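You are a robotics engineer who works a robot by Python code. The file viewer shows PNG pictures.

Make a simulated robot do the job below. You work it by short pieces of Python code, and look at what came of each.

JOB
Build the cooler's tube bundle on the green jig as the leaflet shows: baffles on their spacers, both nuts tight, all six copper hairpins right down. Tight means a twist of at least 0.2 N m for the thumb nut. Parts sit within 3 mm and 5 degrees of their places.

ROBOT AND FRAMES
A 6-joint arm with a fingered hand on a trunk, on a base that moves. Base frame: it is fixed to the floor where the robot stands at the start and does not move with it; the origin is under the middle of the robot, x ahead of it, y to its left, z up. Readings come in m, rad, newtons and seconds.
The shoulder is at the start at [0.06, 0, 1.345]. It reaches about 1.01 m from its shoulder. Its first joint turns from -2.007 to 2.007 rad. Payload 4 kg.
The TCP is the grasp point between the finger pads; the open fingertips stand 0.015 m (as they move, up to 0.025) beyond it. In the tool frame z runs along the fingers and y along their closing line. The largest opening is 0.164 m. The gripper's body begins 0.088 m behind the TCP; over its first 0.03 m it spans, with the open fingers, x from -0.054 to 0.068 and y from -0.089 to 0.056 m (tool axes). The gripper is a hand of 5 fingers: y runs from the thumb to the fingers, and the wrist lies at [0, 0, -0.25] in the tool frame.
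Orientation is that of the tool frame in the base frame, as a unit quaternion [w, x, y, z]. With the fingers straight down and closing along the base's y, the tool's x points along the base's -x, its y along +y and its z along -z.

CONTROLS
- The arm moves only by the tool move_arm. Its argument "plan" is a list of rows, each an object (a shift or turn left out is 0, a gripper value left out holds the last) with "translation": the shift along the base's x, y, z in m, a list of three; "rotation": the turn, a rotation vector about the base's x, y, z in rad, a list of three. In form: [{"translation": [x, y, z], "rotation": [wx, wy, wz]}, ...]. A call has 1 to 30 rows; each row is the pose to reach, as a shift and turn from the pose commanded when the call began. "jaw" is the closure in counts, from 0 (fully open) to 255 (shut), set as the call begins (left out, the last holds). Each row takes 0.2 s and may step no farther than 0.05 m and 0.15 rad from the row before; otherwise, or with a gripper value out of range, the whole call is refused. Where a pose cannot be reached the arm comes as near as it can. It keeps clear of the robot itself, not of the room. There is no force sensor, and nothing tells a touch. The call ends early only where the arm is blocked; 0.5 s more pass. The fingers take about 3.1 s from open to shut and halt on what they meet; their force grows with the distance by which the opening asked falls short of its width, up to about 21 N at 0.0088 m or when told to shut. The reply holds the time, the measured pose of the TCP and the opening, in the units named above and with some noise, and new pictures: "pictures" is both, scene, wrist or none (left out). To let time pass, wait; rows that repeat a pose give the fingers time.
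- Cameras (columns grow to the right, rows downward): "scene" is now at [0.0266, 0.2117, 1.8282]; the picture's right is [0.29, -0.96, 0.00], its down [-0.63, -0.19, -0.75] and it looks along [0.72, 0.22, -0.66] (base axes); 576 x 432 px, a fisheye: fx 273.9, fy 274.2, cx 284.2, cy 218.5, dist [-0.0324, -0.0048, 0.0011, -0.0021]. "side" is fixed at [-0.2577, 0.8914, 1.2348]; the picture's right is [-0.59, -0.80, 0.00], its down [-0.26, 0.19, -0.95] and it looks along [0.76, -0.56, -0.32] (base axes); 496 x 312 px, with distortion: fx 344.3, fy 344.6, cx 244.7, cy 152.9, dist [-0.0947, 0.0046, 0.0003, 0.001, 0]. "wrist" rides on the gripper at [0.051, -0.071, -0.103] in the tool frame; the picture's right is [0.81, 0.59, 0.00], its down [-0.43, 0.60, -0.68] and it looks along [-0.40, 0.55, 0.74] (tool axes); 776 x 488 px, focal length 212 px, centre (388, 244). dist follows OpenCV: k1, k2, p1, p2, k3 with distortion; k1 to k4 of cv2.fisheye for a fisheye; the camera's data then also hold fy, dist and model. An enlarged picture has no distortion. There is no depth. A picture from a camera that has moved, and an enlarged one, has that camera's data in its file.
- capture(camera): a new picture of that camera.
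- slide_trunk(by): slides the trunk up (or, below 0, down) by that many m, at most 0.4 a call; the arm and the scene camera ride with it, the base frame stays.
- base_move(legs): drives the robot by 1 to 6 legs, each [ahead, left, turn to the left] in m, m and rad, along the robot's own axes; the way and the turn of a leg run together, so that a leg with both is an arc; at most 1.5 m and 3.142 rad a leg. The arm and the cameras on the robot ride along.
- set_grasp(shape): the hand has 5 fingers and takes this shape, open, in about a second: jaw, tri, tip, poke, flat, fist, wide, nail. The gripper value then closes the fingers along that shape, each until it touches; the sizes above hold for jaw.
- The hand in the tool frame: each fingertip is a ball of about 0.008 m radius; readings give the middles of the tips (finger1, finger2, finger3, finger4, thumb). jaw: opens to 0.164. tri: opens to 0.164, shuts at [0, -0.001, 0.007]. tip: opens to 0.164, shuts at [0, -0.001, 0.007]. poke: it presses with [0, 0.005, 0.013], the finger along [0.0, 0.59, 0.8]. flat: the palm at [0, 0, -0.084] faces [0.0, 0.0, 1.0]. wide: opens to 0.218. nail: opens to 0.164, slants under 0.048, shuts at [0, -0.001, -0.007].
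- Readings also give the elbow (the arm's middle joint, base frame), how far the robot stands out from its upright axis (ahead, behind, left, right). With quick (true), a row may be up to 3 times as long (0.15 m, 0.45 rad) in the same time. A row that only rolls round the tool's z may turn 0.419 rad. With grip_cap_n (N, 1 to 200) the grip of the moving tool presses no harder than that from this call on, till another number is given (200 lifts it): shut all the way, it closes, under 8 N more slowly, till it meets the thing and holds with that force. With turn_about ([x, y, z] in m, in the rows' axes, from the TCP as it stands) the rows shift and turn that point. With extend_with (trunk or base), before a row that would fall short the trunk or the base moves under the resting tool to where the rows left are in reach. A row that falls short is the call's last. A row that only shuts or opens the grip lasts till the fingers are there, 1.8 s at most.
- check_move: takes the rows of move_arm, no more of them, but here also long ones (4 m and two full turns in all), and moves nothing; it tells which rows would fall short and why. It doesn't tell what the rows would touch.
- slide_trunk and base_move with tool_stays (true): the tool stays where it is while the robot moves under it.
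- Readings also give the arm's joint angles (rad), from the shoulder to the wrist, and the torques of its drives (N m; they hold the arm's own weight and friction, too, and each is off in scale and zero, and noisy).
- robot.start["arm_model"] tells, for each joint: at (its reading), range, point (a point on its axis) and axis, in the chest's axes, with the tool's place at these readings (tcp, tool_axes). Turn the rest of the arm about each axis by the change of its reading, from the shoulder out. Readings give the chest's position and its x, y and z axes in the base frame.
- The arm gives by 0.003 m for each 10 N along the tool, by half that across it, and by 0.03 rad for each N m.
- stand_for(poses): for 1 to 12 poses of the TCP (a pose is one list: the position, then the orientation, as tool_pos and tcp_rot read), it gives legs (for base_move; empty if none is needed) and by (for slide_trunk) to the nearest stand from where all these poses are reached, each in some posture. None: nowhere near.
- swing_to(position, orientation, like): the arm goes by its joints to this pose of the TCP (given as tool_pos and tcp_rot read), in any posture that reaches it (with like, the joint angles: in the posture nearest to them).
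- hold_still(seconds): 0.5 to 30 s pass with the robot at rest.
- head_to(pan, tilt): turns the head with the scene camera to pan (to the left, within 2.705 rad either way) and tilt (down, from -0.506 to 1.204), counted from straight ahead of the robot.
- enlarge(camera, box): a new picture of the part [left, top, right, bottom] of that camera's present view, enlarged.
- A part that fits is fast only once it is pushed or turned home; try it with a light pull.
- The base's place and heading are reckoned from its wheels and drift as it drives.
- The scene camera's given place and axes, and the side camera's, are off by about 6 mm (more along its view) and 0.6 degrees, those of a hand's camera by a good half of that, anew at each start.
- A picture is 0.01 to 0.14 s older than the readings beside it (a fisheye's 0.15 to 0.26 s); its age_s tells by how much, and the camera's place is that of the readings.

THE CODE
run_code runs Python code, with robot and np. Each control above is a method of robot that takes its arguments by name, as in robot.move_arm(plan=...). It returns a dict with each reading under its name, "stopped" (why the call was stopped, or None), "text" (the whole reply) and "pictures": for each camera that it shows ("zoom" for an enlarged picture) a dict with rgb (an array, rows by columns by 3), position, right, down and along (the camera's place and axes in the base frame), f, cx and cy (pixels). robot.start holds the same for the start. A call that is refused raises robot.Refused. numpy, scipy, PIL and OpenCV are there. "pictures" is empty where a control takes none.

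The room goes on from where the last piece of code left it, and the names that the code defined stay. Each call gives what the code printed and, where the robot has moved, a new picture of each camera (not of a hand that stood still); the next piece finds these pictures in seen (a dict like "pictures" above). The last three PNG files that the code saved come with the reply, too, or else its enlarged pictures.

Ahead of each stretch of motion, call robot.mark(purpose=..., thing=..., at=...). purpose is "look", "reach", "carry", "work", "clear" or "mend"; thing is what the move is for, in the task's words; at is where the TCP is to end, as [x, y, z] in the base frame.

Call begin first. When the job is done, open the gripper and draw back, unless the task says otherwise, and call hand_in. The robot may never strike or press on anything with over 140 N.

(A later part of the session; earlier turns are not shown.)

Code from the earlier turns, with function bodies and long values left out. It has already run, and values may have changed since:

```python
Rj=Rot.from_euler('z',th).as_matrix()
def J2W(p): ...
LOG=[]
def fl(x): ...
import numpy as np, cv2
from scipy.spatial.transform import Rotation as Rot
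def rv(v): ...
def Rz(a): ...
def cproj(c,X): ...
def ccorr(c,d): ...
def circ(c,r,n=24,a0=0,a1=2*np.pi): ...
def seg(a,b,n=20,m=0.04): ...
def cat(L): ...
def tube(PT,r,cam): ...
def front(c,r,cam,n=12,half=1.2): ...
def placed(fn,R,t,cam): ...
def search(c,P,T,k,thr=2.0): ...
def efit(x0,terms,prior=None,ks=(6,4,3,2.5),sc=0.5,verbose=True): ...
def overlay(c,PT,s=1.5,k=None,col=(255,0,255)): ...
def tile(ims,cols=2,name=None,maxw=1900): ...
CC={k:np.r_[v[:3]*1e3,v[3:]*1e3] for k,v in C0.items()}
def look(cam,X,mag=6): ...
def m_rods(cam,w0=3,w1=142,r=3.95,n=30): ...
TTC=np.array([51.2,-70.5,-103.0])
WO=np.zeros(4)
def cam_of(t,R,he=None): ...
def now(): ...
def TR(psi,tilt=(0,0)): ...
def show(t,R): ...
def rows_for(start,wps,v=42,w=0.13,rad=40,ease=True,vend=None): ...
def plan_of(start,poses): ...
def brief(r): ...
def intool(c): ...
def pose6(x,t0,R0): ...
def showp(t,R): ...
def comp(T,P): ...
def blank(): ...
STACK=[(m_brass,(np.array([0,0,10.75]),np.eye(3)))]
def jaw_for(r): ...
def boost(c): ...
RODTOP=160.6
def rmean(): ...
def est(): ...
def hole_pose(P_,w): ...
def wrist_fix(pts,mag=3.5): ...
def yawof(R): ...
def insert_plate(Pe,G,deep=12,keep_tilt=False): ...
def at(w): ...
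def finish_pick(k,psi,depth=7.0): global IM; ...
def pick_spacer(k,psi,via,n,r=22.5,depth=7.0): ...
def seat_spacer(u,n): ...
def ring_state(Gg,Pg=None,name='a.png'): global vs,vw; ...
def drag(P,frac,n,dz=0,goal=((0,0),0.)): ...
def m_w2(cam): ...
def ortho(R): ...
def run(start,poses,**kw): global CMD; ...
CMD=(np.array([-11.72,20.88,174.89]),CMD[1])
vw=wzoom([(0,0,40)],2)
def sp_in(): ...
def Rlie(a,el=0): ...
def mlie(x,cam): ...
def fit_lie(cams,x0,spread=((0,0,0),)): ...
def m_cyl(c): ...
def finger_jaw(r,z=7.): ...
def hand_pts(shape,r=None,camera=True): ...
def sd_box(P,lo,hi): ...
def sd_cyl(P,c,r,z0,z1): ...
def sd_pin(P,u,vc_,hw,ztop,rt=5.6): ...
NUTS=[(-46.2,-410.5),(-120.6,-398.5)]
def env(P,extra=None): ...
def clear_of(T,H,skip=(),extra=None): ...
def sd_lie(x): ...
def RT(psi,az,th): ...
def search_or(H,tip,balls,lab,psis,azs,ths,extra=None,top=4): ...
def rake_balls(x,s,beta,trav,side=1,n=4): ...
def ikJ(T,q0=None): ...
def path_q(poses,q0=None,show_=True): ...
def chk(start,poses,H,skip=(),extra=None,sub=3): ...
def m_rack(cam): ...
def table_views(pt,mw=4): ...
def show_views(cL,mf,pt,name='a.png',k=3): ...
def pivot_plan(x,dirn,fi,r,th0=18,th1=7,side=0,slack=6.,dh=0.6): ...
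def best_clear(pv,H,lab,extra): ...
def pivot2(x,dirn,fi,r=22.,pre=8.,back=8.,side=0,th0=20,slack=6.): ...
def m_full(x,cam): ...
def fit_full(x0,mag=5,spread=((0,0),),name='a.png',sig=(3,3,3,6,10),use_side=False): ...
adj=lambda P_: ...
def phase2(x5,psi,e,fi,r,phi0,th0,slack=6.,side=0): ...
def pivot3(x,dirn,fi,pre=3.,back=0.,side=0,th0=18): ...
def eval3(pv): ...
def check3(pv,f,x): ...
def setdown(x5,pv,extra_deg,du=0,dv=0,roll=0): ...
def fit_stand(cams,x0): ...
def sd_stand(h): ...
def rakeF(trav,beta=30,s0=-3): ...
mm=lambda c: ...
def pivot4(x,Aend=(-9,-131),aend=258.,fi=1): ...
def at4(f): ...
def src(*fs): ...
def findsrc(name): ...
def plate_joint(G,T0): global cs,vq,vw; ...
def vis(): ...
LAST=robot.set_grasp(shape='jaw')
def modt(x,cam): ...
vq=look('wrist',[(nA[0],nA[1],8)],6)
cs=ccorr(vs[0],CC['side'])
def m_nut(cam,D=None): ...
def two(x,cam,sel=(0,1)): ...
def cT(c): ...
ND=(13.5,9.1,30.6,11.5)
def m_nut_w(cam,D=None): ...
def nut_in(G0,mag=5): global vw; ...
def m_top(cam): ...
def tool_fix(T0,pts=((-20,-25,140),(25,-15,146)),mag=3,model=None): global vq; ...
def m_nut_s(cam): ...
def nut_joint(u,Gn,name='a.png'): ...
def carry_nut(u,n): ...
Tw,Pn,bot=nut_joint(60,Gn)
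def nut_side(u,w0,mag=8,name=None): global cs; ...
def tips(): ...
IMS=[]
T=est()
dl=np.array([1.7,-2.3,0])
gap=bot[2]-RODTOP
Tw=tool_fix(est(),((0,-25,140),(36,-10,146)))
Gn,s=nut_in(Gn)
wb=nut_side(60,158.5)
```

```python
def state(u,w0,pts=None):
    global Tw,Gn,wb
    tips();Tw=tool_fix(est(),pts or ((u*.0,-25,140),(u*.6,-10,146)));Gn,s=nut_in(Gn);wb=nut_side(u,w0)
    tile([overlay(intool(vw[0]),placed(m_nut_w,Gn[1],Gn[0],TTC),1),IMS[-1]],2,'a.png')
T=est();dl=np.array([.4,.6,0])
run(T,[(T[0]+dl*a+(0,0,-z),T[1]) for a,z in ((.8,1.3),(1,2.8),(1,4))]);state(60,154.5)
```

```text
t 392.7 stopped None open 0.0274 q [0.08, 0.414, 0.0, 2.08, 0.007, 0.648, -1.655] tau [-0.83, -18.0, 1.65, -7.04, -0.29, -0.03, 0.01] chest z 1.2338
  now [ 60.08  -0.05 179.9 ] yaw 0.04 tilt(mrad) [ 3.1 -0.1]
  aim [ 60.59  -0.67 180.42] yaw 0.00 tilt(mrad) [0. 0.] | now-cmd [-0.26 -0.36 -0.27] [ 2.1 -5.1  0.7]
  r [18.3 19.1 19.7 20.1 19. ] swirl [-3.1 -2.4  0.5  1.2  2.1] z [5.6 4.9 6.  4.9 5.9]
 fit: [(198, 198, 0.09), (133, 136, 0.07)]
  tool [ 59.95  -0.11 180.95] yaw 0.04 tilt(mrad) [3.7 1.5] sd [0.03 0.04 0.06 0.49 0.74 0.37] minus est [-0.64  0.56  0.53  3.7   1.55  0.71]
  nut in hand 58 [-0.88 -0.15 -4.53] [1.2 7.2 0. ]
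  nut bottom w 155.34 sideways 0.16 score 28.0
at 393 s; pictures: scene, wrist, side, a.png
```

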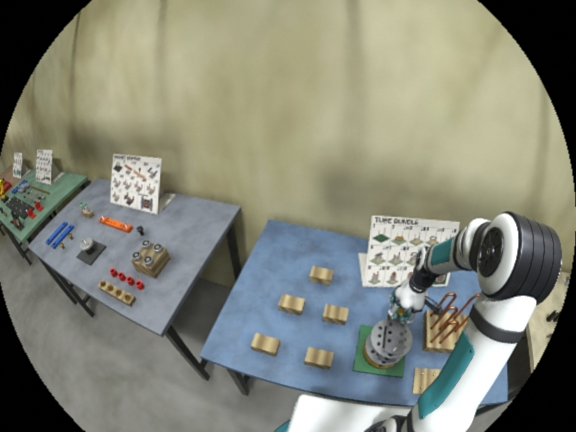

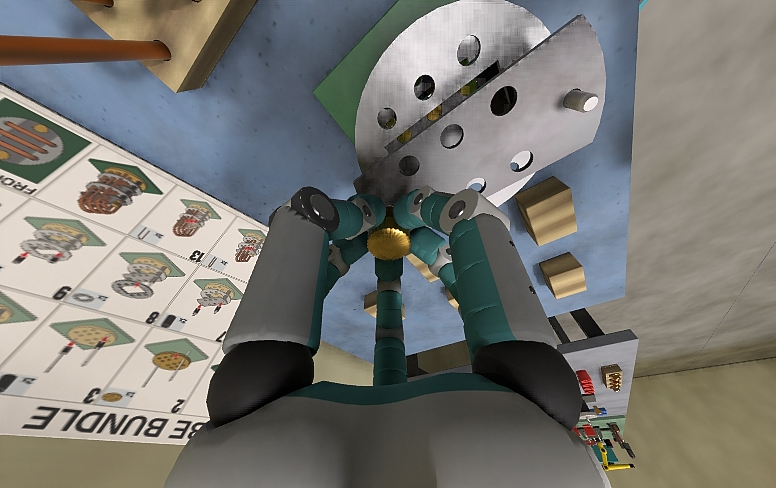

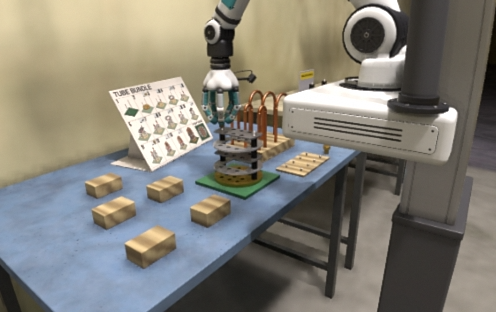

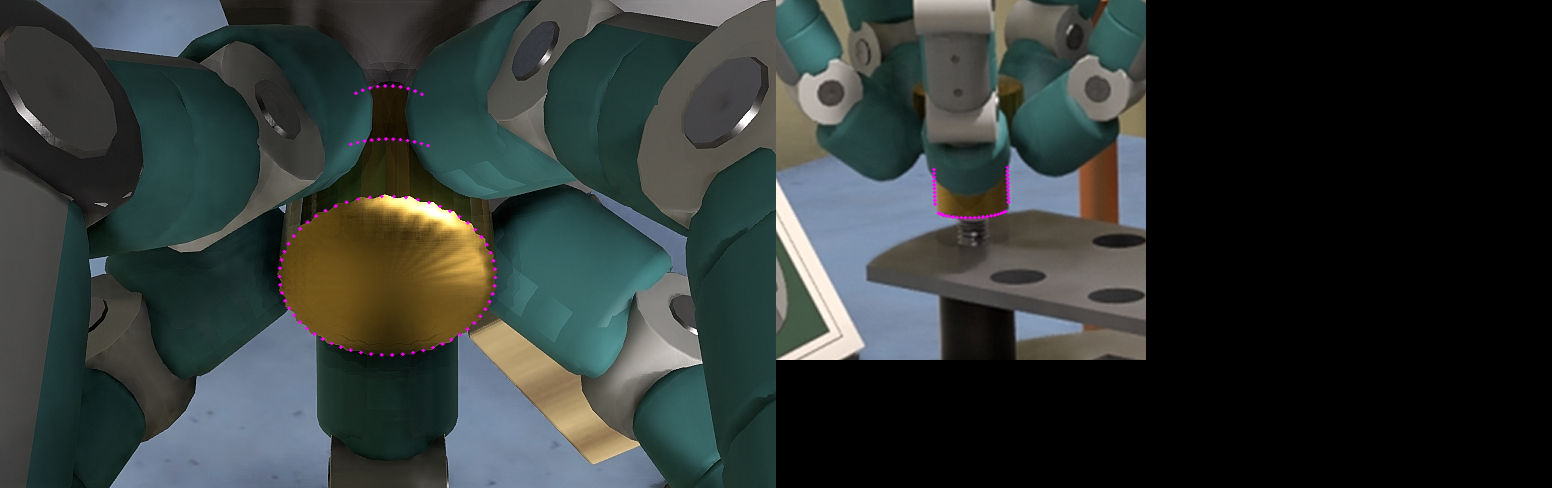

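```python
print([ (j['range']) for j in robot.start['arm_model']['joints']] if 'joints' in robot.start['arm_model'] else robot.start['arm_model'])
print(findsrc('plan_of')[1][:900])
def roll_rows(T,deg,dz=0,dxy=(0,0),step=0.40,ease=True):
    """roll about the hand's own axis; deg<0 is clockwise seen from above"""
    A=np.radians(deg);n=max(1,int(np.ceil(abs(A)/step+(.9 if ease else 0))));st=np.ones(n)
    if ease and n>2: st[0]=.6;st[-1]=.5
    ss=np.cumsum(st)/st.sum();ax=-CMD[1][:,2]
    return [(T[0]+np.r_[np.array(dxy)*min(1,3*s),dz*s],rv(ax*A*s)@T[1]) for s in ss]
T=est();rows=roll_rows(T,-255,-1.5);pl=plan_of(T,rows);print(len(pl),pl[-1])
r=robot.check_move(plan=pl);print(r['text'][:800])
blank()
```

```text
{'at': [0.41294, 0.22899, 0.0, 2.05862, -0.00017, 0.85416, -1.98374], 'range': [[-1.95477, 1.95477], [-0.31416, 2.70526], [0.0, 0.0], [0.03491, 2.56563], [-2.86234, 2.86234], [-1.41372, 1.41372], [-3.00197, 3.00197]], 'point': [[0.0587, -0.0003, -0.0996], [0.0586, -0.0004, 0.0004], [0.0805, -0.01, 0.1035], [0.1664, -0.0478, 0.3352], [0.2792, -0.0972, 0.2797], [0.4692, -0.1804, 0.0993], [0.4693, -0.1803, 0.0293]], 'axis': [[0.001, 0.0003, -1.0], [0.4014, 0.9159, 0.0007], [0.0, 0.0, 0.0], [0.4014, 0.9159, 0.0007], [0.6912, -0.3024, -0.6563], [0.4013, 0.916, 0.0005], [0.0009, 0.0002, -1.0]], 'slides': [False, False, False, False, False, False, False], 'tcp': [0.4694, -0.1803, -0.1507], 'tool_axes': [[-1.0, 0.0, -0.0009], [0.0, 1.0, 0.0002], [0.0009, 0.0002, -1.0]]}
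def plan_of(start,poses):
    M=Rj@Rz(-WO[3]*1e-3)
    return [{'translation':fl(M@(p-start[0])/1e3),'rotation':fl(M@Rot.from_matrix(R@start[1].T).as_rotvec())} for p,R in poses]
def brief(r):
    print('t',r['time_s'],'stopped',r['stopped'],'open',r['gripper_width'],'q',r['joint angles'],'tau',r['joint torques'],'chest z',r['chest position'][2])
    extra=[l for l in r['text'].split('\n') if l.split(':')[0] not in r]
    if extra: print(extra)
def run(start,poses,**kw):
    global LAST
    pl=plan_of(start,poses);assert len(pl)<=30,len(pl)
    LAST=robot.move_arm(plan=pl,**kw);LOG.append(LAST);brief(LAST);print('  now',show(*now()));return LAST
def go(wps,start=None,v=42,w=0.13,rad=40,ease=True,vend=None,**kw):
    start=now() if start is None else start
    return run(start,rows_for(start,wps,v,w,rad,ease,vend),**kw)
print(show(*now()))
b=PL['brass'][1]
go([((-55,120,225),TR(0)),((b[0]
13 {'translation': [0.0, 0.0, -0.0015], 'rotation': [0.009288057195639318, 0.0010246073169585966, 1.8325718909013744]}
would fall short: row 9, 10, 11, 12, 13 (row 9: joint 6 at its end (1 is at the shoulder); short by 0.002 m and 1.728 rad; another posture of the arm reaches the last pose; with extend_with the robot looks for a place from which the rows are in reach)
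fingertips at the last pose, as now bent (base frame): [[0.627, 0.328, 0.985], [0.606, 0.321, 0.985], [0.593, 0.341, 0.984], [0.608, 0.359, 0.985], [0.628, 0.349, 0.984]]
at 393 s; pictures: scene, wrist, side, z.png
```

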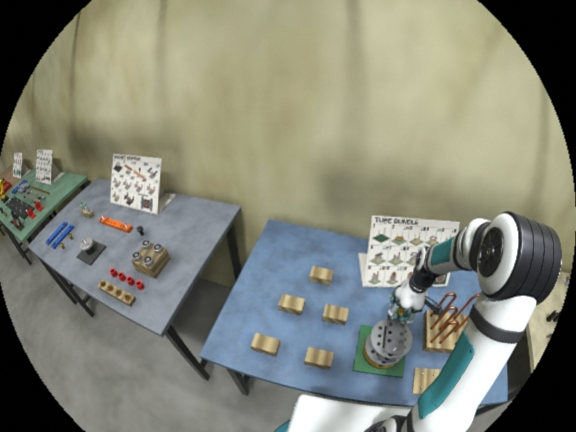

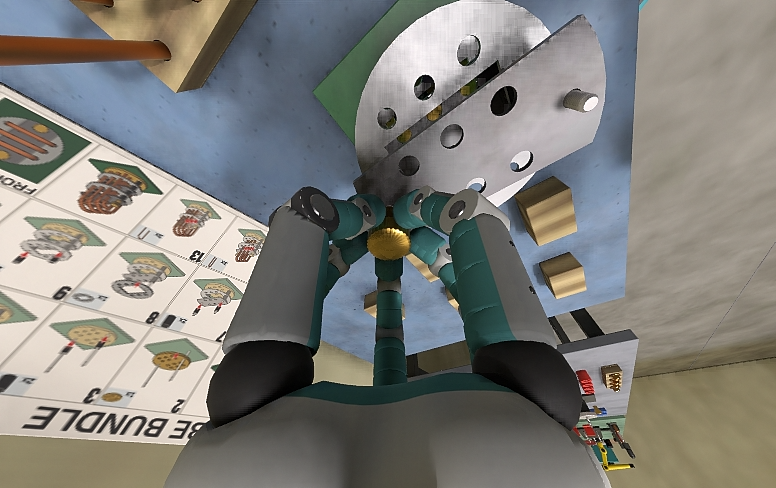

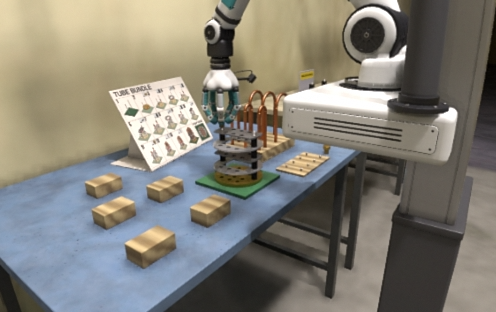

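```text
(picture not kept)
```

```python
def roll_plan(deg,dz=0,dxy=(0,0),step=0.40,ease=True,pre=0,zs=None):
    A=np.radians(deg);n=max(1,int(np.ceil(abs(A)/step+(.9 if ease else 0))));st=np.ones(n)
    if ease and n>2: st[0]=.6;st[-1]=.5
    ss=np.r_[np.zeros(pre),np.cumsum(st)/st.sum()];ax=-CMD[1][:,2];M=Rj@Rz(-WO[3]*1e-3)
    D=[np.r_[np.array(dxy)*min(1,3*s),dz*(s if zs is None else zs(s))] for s in ss]
    return [{'translation':fl(M@d/1e3),'rotation':fl(M@ax*A*s)} for d,s in zip(D,ss)],D[-1],rv(ax*A)
def roll(deg,dz=0,dxy=(0,0),step=0.40,ease=True,pre=0,zs=None,**kw):
    global LAST,CMD
    pl,d,R=roll_plan(deg,dz,dxy,step,ease,pre,zs);LAST=robot.move_arm(plan=pl,**kw);LOG.append(LAST);brief(LAST);CMD=(CMD[0]+d,ortho(R@CMD[1]))
    T=now();print('  now',show(*T),'| now-cmd',np.round(T[0]-CMD[0],2),np.round(Rot.from_matrix(T[1]@CMD[1].T).as_rotvec()*1e3,1));tips()
print(robot.check_move(plan=roll_plan(-260,-1.5)[0])['text'][:400])
print(robot.check_move(plan=roll_plan(72,0)[0])['text'][:400])
def taus(n=12):
    t=[]
    for i in range(n):
        r=robot.capture(camera='side')
        if 'joint torques' in r: t.append(r['joint torques'])
    t=np.array(t);return (t.mean(0),t.std(0)) if len(t) else r.keys()
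print(taus(6))
blank()
```

```text
every row is in reach
fingertips at the last pose, as now bent (base frame): [[0.626, 0.327, 0.985], [0.605, 0.321, 0.985], [0.593, 0.343, 0.984], [0.61, 0.359, 0.985], [0.629, 0.348, 0.984]]
every row is in reach
fingertips at the last pose, as now bent (base frame): [[0.618, 0.322, 0.986], [0.597, 0.327, 0.986], [0.597, 0.351, 0.985], [0.619, 0.358, 0.986], [0.631, 0.339, 0.985]]
dict_keys(['stopped', 'text', 'taken', 'pictures'])
at 393 s; pictures: scene, wrist, side, z.png
```

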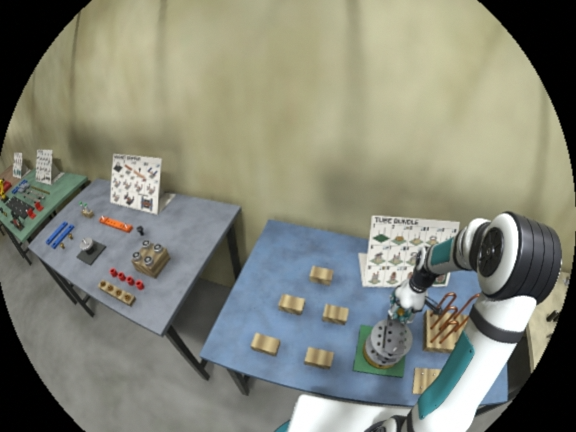

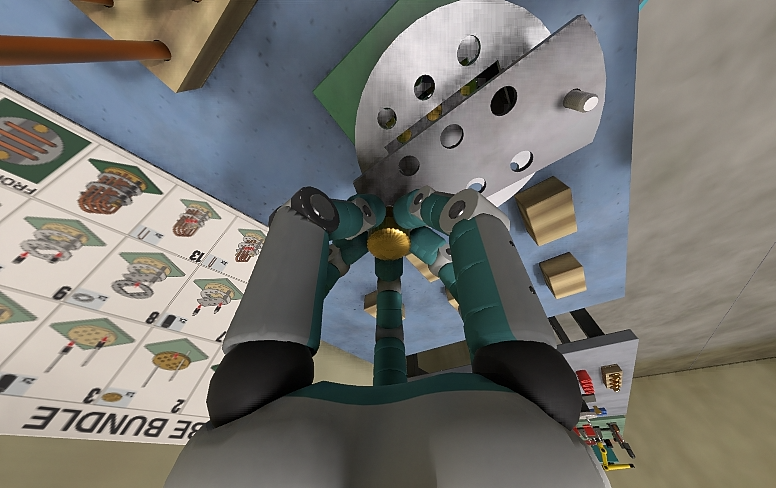

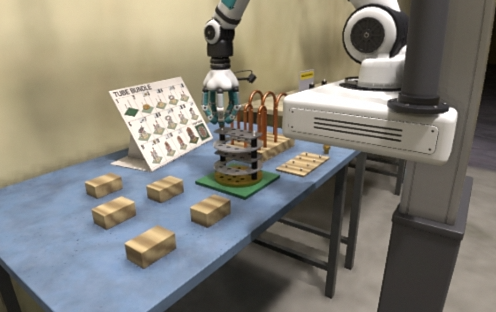

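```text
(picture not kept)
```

```python
robot.mark(purpose='work',thing='first thumb nut, screwed down',at=fl(J2W((60,0,172))))
roll(-260,-1.8);assert LAST['stopped'] is None
state(60,153.5,((0,20,146),(30,0,146)))
```

```text
t 395.6 stopped None open 0.0273 q [0.08, 0.424, 0.0, 2.072, 0.007, 0.653, 2.88] tau [-0.53, -18.3, 1.82, -7.42, 0.17, 0.13, -0.01] chest z 1.2339
  now [ 60.83  -0.43 176.63] yaw 100.22 tilt(mrad) [4.8 8.5] | now-cmd [ 0.5  -0.74 -1.75] [3.8 3.5 3.8]
  r [18.4 19.1 19.7 20.1 19.5] swirl [-0.3 -2.4  0.3  1.2  1.2] z [5.  4.9 6.4 4.9 5. ]
  r [18.4 19.1 19.7 20.1 19.5] swirl [-0.3 -2.4  0.3  1.2  1.2] z [5.  4.9 6.4 4.9 5. ]
 fit: [(56, 77, 0.26), (67, 82, 0.23)]
  tool [ 59.67  -0.51 177.71] yaw 100.29 tilt(mrad) [8.8 8.8] sd [0.06 0.11 0.13 1.48 0.89 0.97] minus est [-0.91  0.16 -0.92  2.77  3.86  5.03]
  nut in hand 55 [-0.52  0.1  -4.25] [10.3  8.7  0. ]
  nut bottom w 151.76 sideways -0.39 score 23.0
at 396 s; pictures: scene, wrist, side, a.png
```

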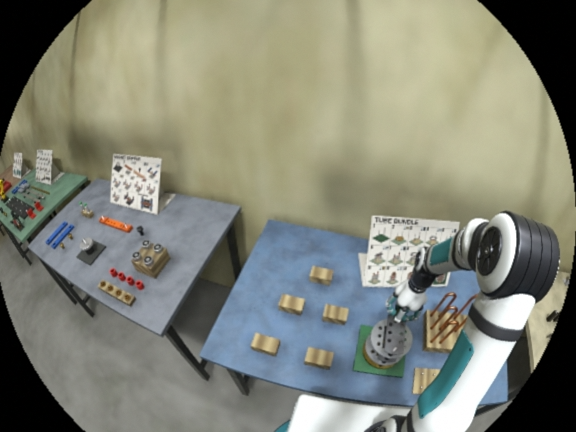

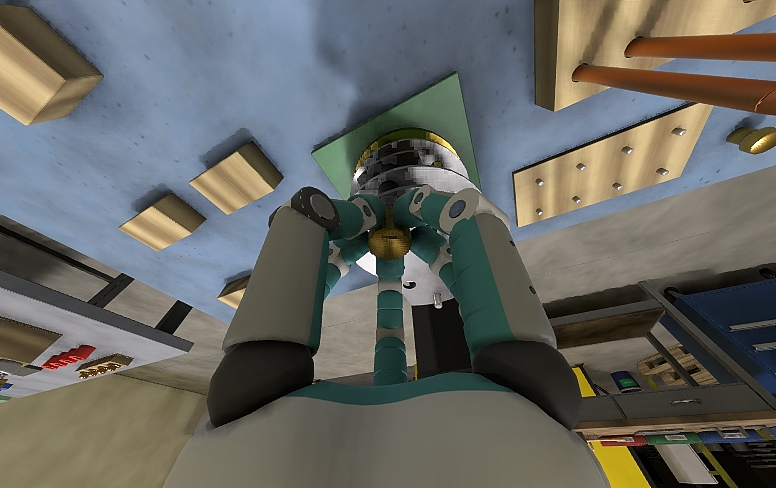

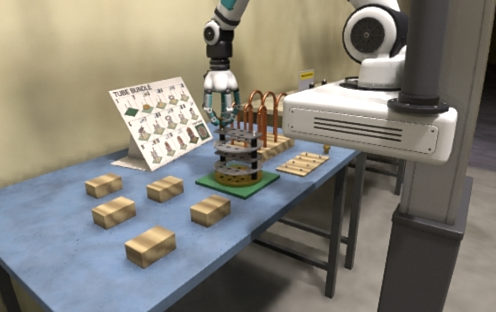

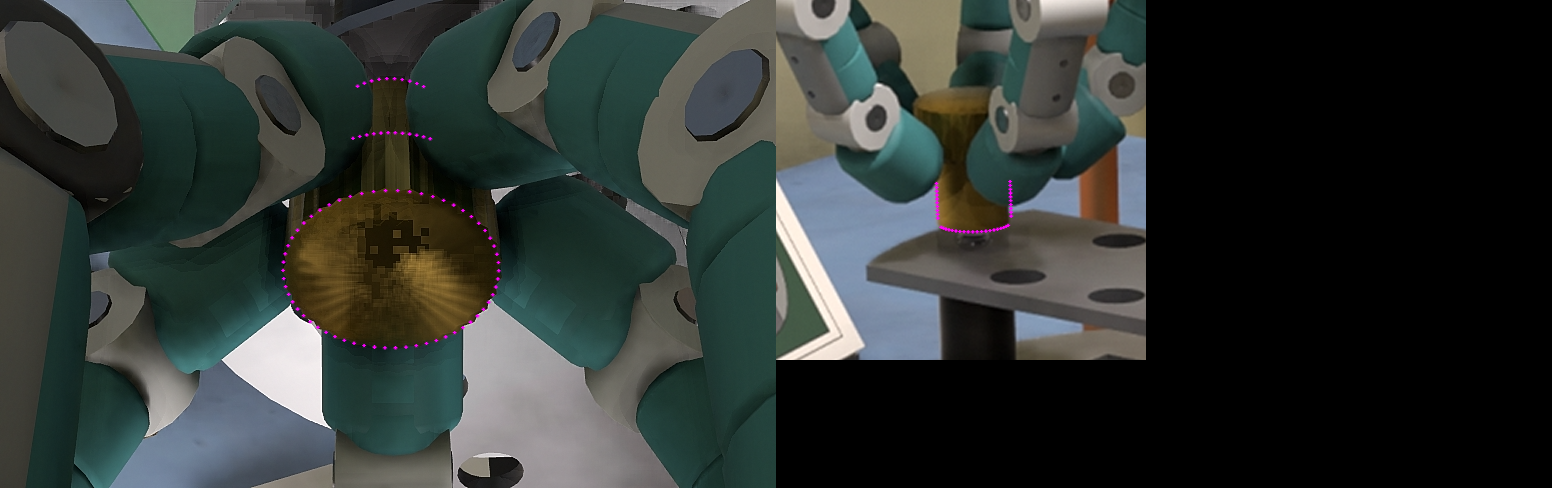

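```python
roll(334,0,pre=1,jaw=jaw_for(26));assert LAST['stopped'] is None
wb=nut_side(60,149.5)
Tw=tool_fix(est(),((0,-25,140),(36,-10,146)));Gn,s=nut_in((Gn[0]+(0,0,151.76-wb),Gn[1]));print(showp(*comp(Tw,Gn)))
tile([overlay(intool(vw[0]),placed(m_nut_w,Gn[1],Gn[0],TTC),1),IMS[-1]],2,'a.png');
```

```text
t 400.3 stopped None open 0.0357 q [0.08, 0.421, 0.0, 2.077, 0.009, 0.648, -2.948] tau [-0.89, -17.38, 1.68, -7.17, -0.19, 0.09, -0.04] chest z 1.2338
  now [ 59.23  -0.1  177.82] yaw 73.97 tilt(mrad) [3.5 5.7] | now-cmd [-1.1  -0.42 -0.55] [ 2.5  0.7 -0.5]
  r [25.8 26.  26.6 26.5 25.4] swirl [-0.5  0.7  0.9  0.2  0.9] z [6.3 6.7 7.2 5.6 7.4]
  nut bottom w 151.65 sideways 0.17 score 24.0
 fit: [(83, 95, 0.14), (86, 99, 0.12)]
  tool [ 59.38   0.4  178.26] yaw 73.95 tilt(mrad) [5.2 6.2] sd [0.04 0.06 0.08 0.86 0.97 0.68] minus est [-1.2   1.06 -0.36 -0.32  3.55 -0.87]
  nut in hand 64 [ 0.06 -0.43 -3.79] [5.5 4.2 0.1]
[ 59.8    0.2  182.05] yaw(mrad) 1290.6 tilt(mrad) [-0.4  2.1]
at 400 s; pictures: scene, wrist, side, a.png
```

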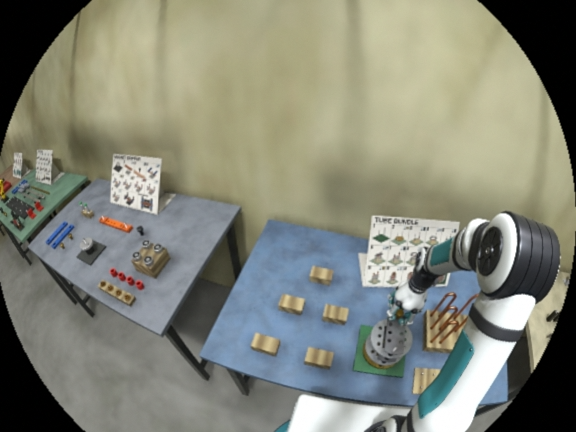

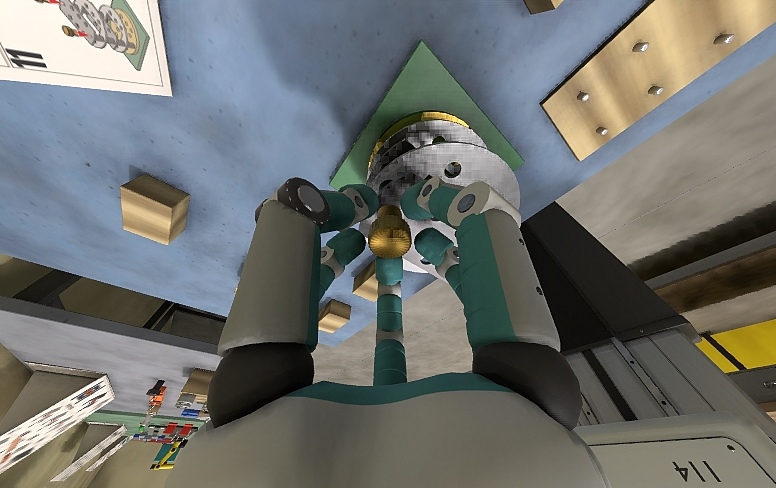

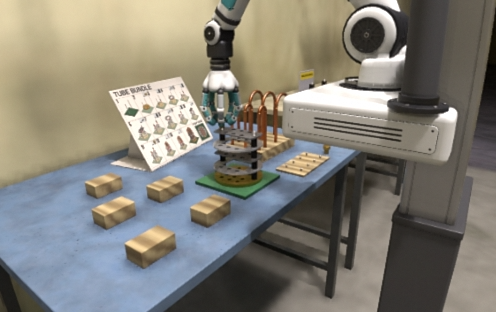

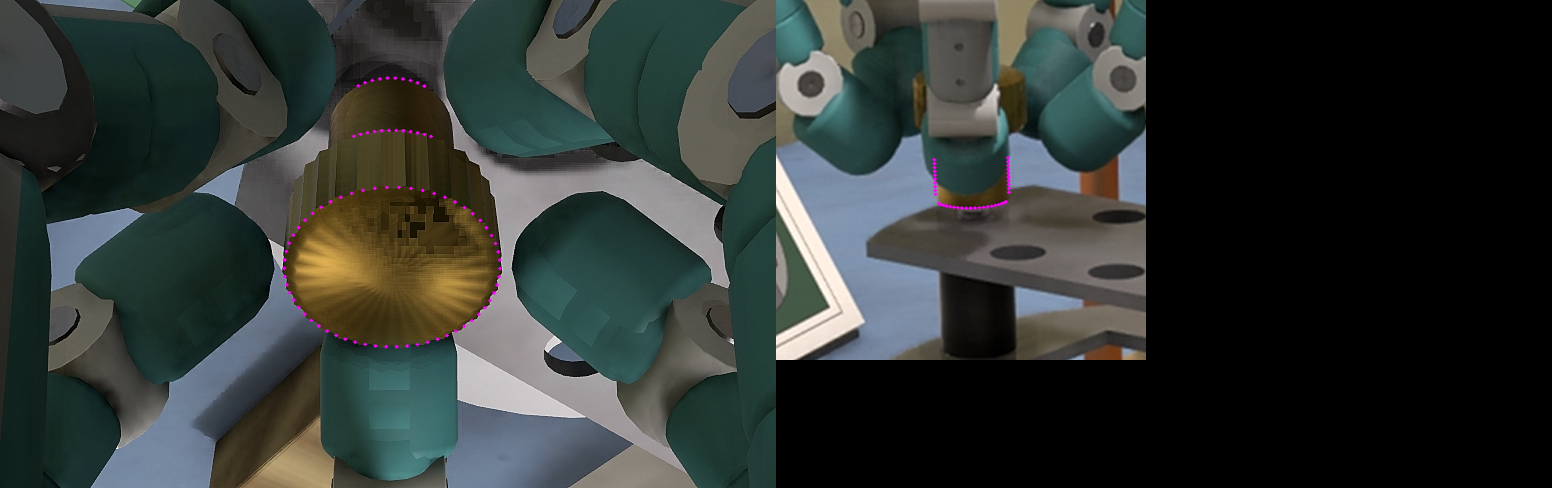

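```python
def close_on(r,d,cap,n=2):
    T=est();run(T,[(T[0]+np.array(d)*min(1,(i+1)/max(1,n-1)),T[1]) for i in range(n)],jaw=jaw_for(r),grip_cap_n=cap);tips()
close_on(19,(0.4,-0.2,2.5),8)
roll(-334,-3.5);assert LAST['stopped'] is None
wb=nut_side(60,148.5);Gn,s=nut_in((Gn[0]+(0,0,2.5),Gn[1]))
tile([overlay(intool(vw[0]),placed(m_nut_w,Gn[1],Gn[0],TTC),1),IMS[-1]],2,'a.png');
```

```text
t 401.2 stopped None open 0.0251 q [0.08, 0.417, 0.0, 2.075, 0.007, 0.653, -2.944] tau [0.05, -18.52, 1.6, -7.44, -0.29, -0.29, -0.03] chest z 1.2338
  now [ 59.92  -0.8  179.82] yaw 73.89 tilt(mrad) [2.6 5. ]
  aim [ 60.98  -0.86 181.12] yaw 74.00 tilt(mrad) [5.5 2.7] | now-cmd [-0.82 -0.92 -1.05] [ 1.6  0.  -2. ]
  r [19.6 18.2 19.5 19.5 18.9] swirl [ 1.4  1.5 -2.7 -0.4  0.3] z [6.  6.2 6.  6.  5.7]
t 404.8 stopped None open 0.0252 q [0.082, 0.422, 0.0, 2.073, 0.007, 0.649, 2.885] tau [0.71, -16.82, 1.55, -7.48, -0.35, -0.44, -0.03] chest z 1.2343
  now [ 60.14  -0.58 177.68] yaw 99.73 tilt(mrad) [3.1 6.2] | now-cmd [-0.59 -0.7   0.31] [ 2.1  1.2 -4.7]
  r [18.2 18.2 17.3 19.1 18.9] swirl [-4.3  1.5 -1.6  3.9  0.3] z [5.6 6.2 6.2 6.3 5.7]
  nut bottom w 150.48 sideways -0.39 score 24.0
  nut in hand 52 [-0.55 -0.39 -2.68] [5.9 1.9 0.1]
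at 405 s; pictures: scene, wrist, side, a.png
```

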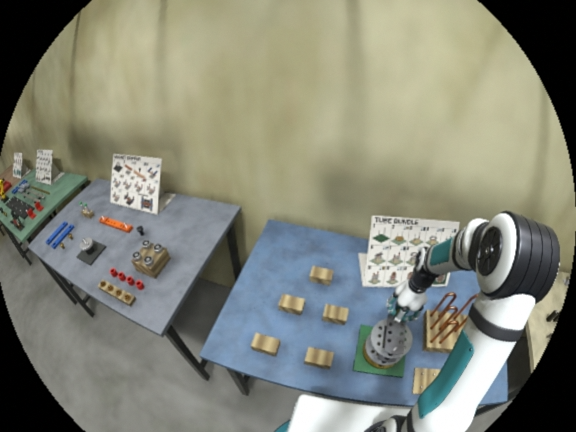

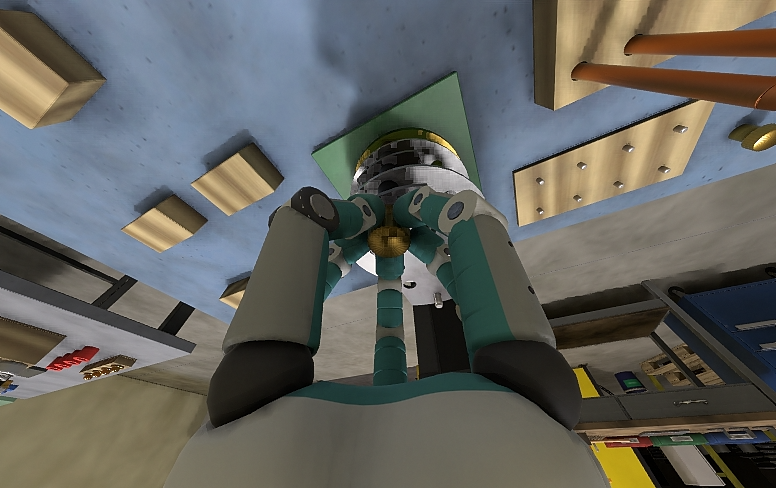

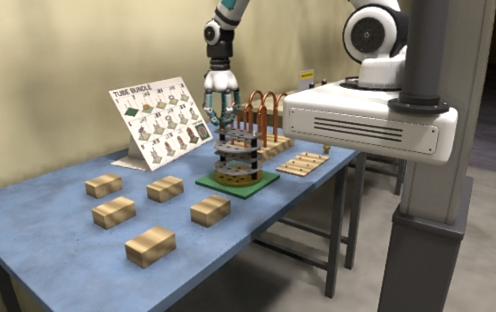

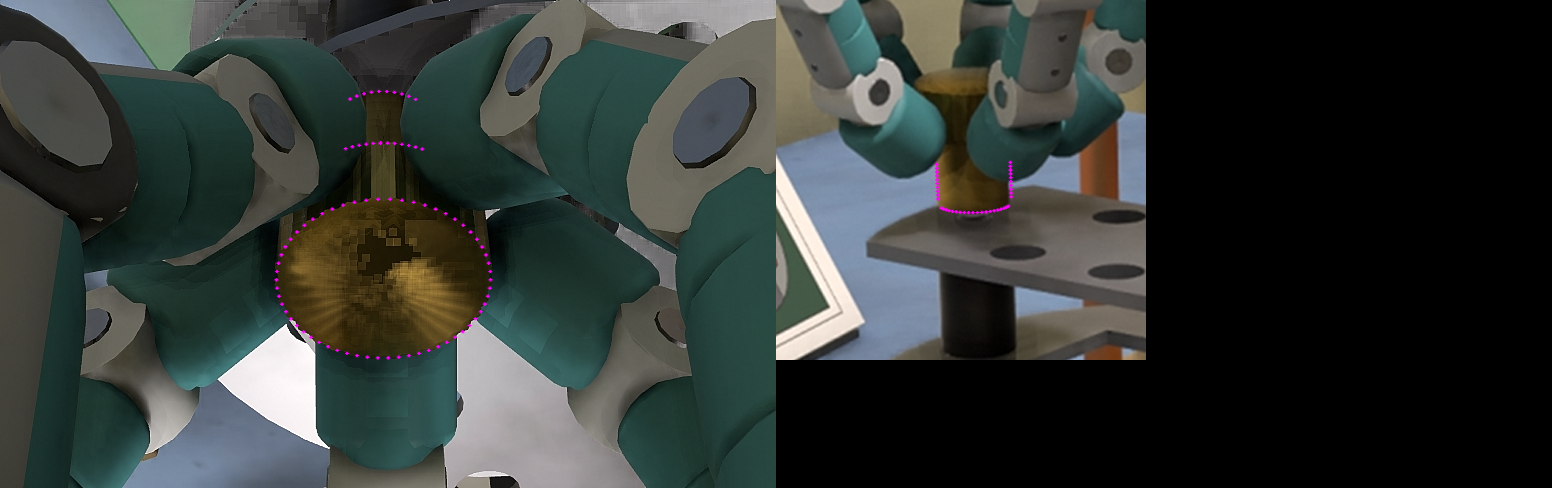

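```python
def stroke(u,dz,cap=8,deg=334,r=19,dxy=(0,0),up=0):
    global wb
    roll(deg,up,dxy,pre=1,jaw=jaw_for(25.5),step=.415);assert LAST['stopped'] is None
    roll(-deg,dz,pre=1,jaw=jaw_for(r),grip_cap_n=cap,step=.415);assert LAST['stopped'] is None
    wb=nut_side(u,wb-1.1)
stroke(60,-0.6,up=1.0);stroke(60,-1.16)
Gn,s=nut_in(Gn)
tile([overlay(intool(vw[0]),placed(m_nut_w,Gn[1],Gn[0],TTC),1)]+IMS[-2:],3,'a.png');
```

```text
t 409.4 stopped None open 0.0337 q [0.082, 0.421, 0.0, 2.075, 0.003, 0.651, -2.948] tau [0.0, -17.64, 1.71, -6.87, -0.2, 0.06, -0.07] chest z 1.2334
  now [ 61.14  -1.82 179.99] yaw 74.15 tilt(mrad) [1.9 5.3] | now-cmd [ 0.41 -1.93  1.62] [0.9 0.3 2.5]
  r [24.9 24.2 26.1 25.1 25.5] swirl [-2.  -2.3 -0.8  1.3  0. ] z [6.9 6.4 6.9 5.8 7.1]
t 413.6 stopped None open 0.0236 q [0.082, 0.426, 0.0, 2.072, 0.009, 0.651, 2.882] tau [-1.37, -17.72, 1.6, -6.94, -0.18, 0.08, -0.04] chest z 1.2335
  now [ 60.63  -0.76 176.13] yaw 99.77 tilt(mrad) [2.7 7. ] | now-cmd [-0.1  -0.88 -1.65] [ 1.6  2.  -4.1]
  r [18.2 18.9 20.4 19.8 18.5] swirl [-0.5 -2.8  3.2 -0.4 -1.5] z [6.3 5.7 7.  4.7 7.4]
  nut bottom w 149.39 sideways -0.36 score 25.4
t 418.2 stopped None open 0.0345 q [0.079, 0.421, 0.0, 2.077, 0.0, 0.651, -2.943] tau [-0.66, -18.23, 1.73, -6.51, -0.3, 0.02, 0.0] chest z 1.2334
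  now [ 60.03  -0.04 178.12] yaw 74.23 tilt(mrad) [1.  6.9] | now-cmd [-0.71 -0.15  0.35] [0.1 1.9 4. ]
  r [25.7 25.9 25.3 23.9 25.7] swirl [-1.1 -0.5  0.3 -1.7 -0.4] z [5.9 7.1 5.3 5.7 6.3]
t 422.4 stopped None open 0.0266 q [0.079, 0.426, 0.0, 2.077, 0.002, 0.644, 2.892] tau [-1.08, -19.4, 1.66, -6.98, -0.04, 0.46, -0.06] chest z 1.2334
  now [ 60.74  -2.05 176.6 ] yaw 99.92 tilt(mrad) [0.8 6.3] | now-cmd [ 0.   -2.16 -0.01] [-0.2  1.3 -1.4]
  r [17.9 18.8 19.8 18.7 19.2] swirl [-0.5  0.1  1.4  0.7  0.3] z [5.6 5.8 5.  6.  6.1]
  nut bottom w 148.05 sideways -0.39 score 22.7
  nut in hand 63 [-0.71 -0.32 -2.97] [1.6 1.9 0.1]
at 422 s; pictures: scene, wrist, side, a.png
```

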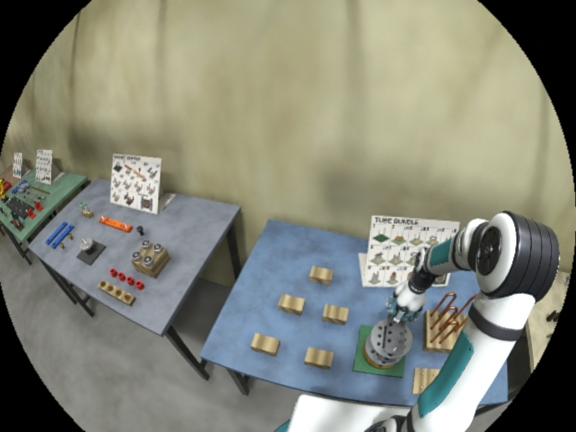

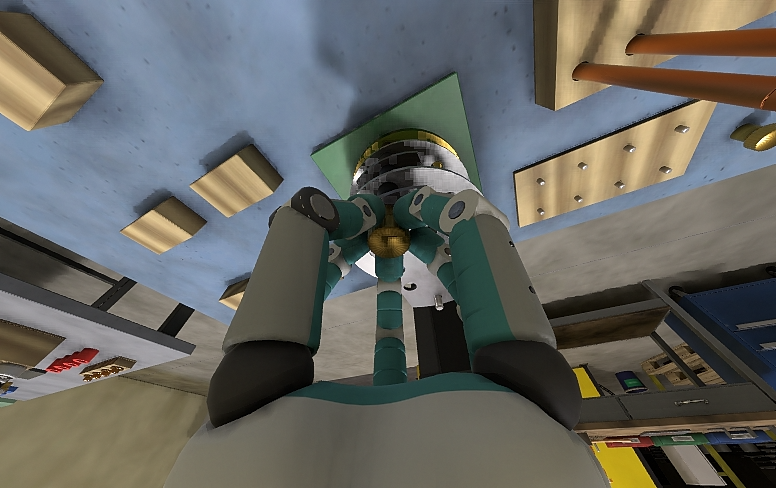

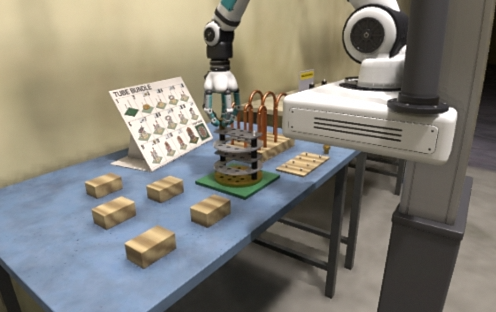

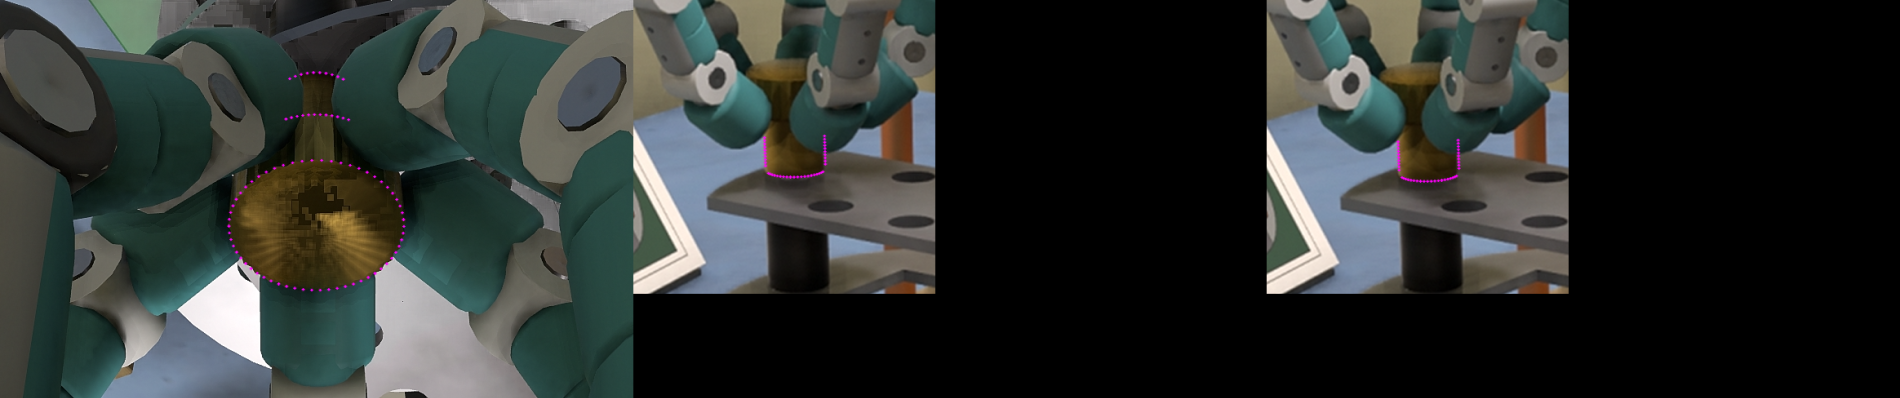

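```python
stroke(60,-0.8,up=0.5)
Gn,s=nut_in(Gn)
tile([overlay(intool(vw[0]),placed(m_nut_w,Gn[1],Gn[0],TTC),1),cv2.resize(cs['rgb'],None,fx=1.55,fy=1.55)],2,'a.png');
print(np.round([l['joint torques'][6] for l in LOG[-14:]],2))
```

```text
t 427.2 stopped None open 0.0354 q [0.084, 0.426, 0.0, 2.075, 0.01, 0.644, -2.957] tau [0.0, -17.85, 1.67, -6.95, -0.26, -0.1, -0.1] chest z 1.2334
  now [ 60.7   -0.54 176.95] yaw 74.35 tilt(mrad) [5.5 5.6] | now-cmd [-0.04 -0.65 -0.16] [4.5 0.6 6.1]
  r [25.  25.2 25.6 25.  24.7] swirl [ 1.2 -0.3 -0.2  2.6 -1.2] z [6.7 6.8 5.9 7.  6.1]
t 431.6 stopped None open 0.0274 q [0.084, 0.431, 0.0, 2.073, 0.012, 0.646, 2.88] tau [0.72, -19.84, 1.5, -8.55, -0.4, -0.21, -0.05] chest z 1.2334
  now [ 60.94  -0.3  174.88] yaw 99.88 tilt(mrad) [6.7 6.9] | now-cmd [ 0.21 -0.42 -1.44] [ 5.7  2.  -2.2]
  r [18.4 19.2 19.7 18.5 19.1] swirl [-2.  -1.2  1.2  1.9 -0.3] z [6.  6.5 5.4 6.  4.2]
  nut bottom w 146.99 sideways -0.32 score 18.9
  nut in hand 60 [-0.6   0.04 -2.58] [8.1 4.7 0.1]
[-0.08 -0.1  -0.07  0.01 -0.01 -0.04 -0.03 -0.03 -0.07 -0.04  0.   -0.06 -0.1  -0.05]
at 432 s; pictures: scene, wrist, side, a.png
```

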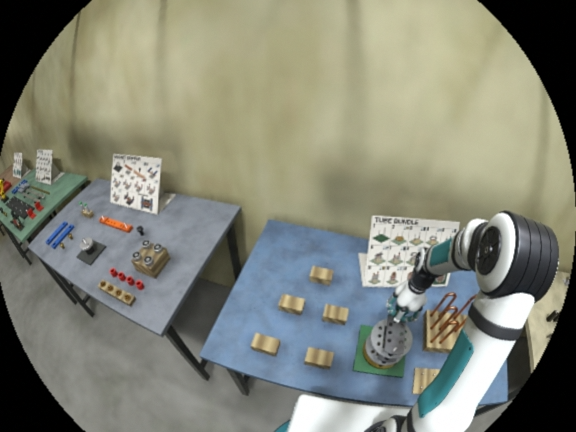

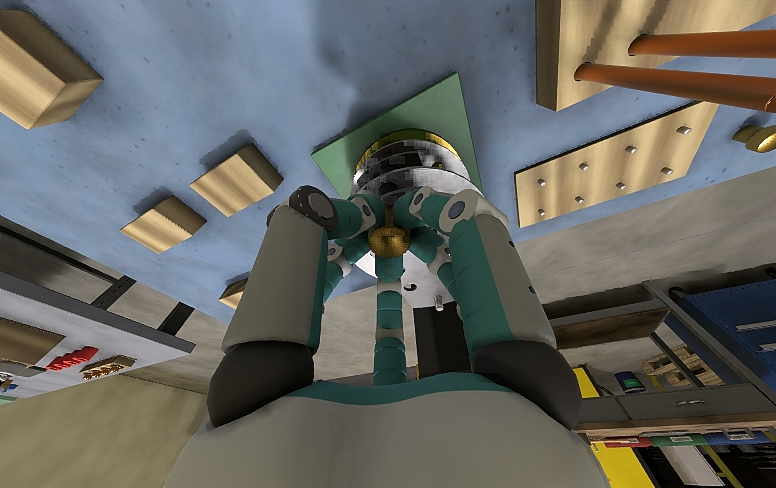

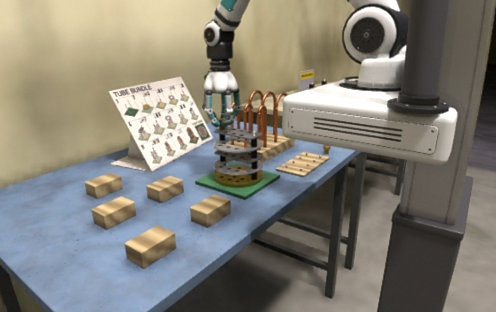

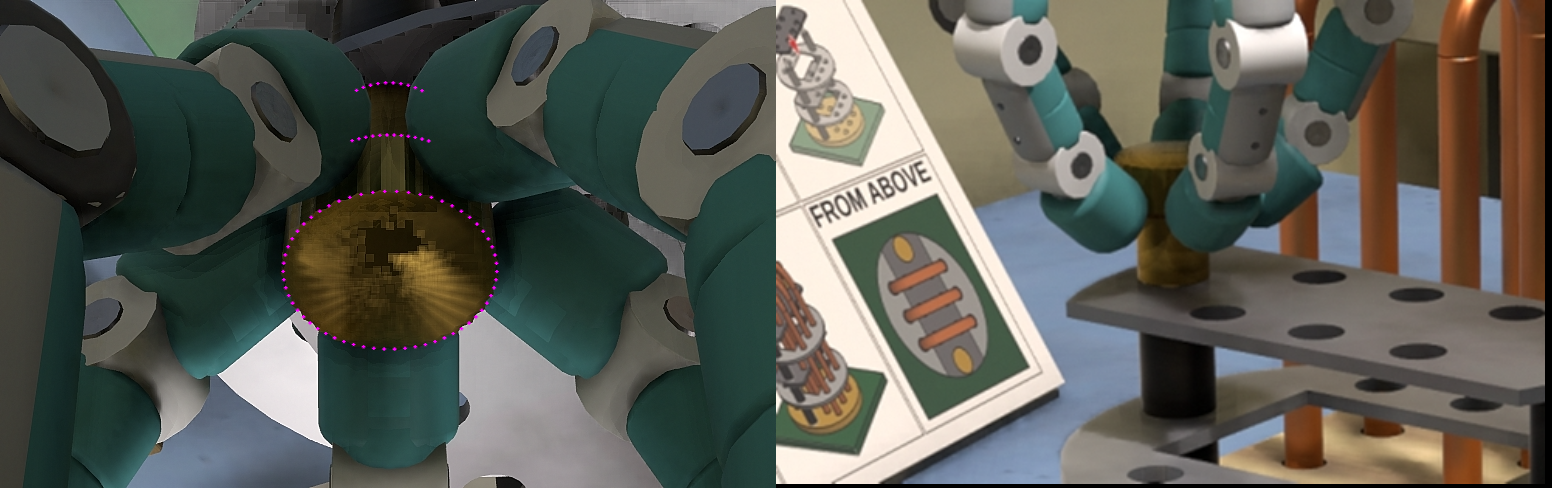

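```python
roll(334,1.5,pre=1,jaw=jaw_for(25.5),step=.415);assert LAST['stopped'] is None
roll(-90,0,pre=2,jaw=jaw_for(13),grip_cap_n=200,step=.3)
wb=nut_side(60,146.8);Gn,s=nut_in(Gn)
tile([overlay(intool(vw[0]),placed(m_nut_w,Gn[1],Gn[0],TTC),1),cv2.resize(cs['rgb'],None,fx=1.55,fy=1.55)],2,'a.png');
```

```text
t 435.9 stopped None open 0.0353 q [0.08, 0.424, 0.0, 2.073, 0.003, 0.648, -2.944] tau [-0.86, -17.85, 1.78, -7.0, -0.27, 0.08, -0.04] chest z 1.2334
  now [ 60.75  -0.3  178.2 ] yaw 74.01 tilt(mrad) [1.7 5.9] | now-cmd [ 0.02 -0.42  0.39] [0.7 0.9 0.2]
  r [25.5 26.5 25.2 25.  25.4] swirl [-1.   2.2  1.7  0.9  1.1] z [7.7 7.2 5.7 6.2 6. ]
t 438.8 stopped None open 0.022 q [0.08, 0.421, 0.0, 2.082, 0.003, 0.635, -1.374] tau [0.55, -19.7, 1.63, -8.81, -0.28, -0.49, 0.04] chest z 1.2334
  now [ 60.22  -0.52 176.71] yaw -16.03 tilt(mrad) [ 2.1 -0.4] | now-cmd [-0.52 -0.64 -1.1 ] [ 1.1 -5.4 -0.5]
  r [17.  18.6 19.  18.2 17.8] swirl [ -8.9 -11.  -10.8 -10.8  -1. ] z [5.3 5.7 6.2 6.1 6. ]
  nut bottom w 146.68 sideways 0.10 score 21.1
  nut in hand 54 [-0.04  0.61 -0.39] [ 11.5 -17.4   0.2]
at 439 s; pictures: scene, wrist, side, a.png
```

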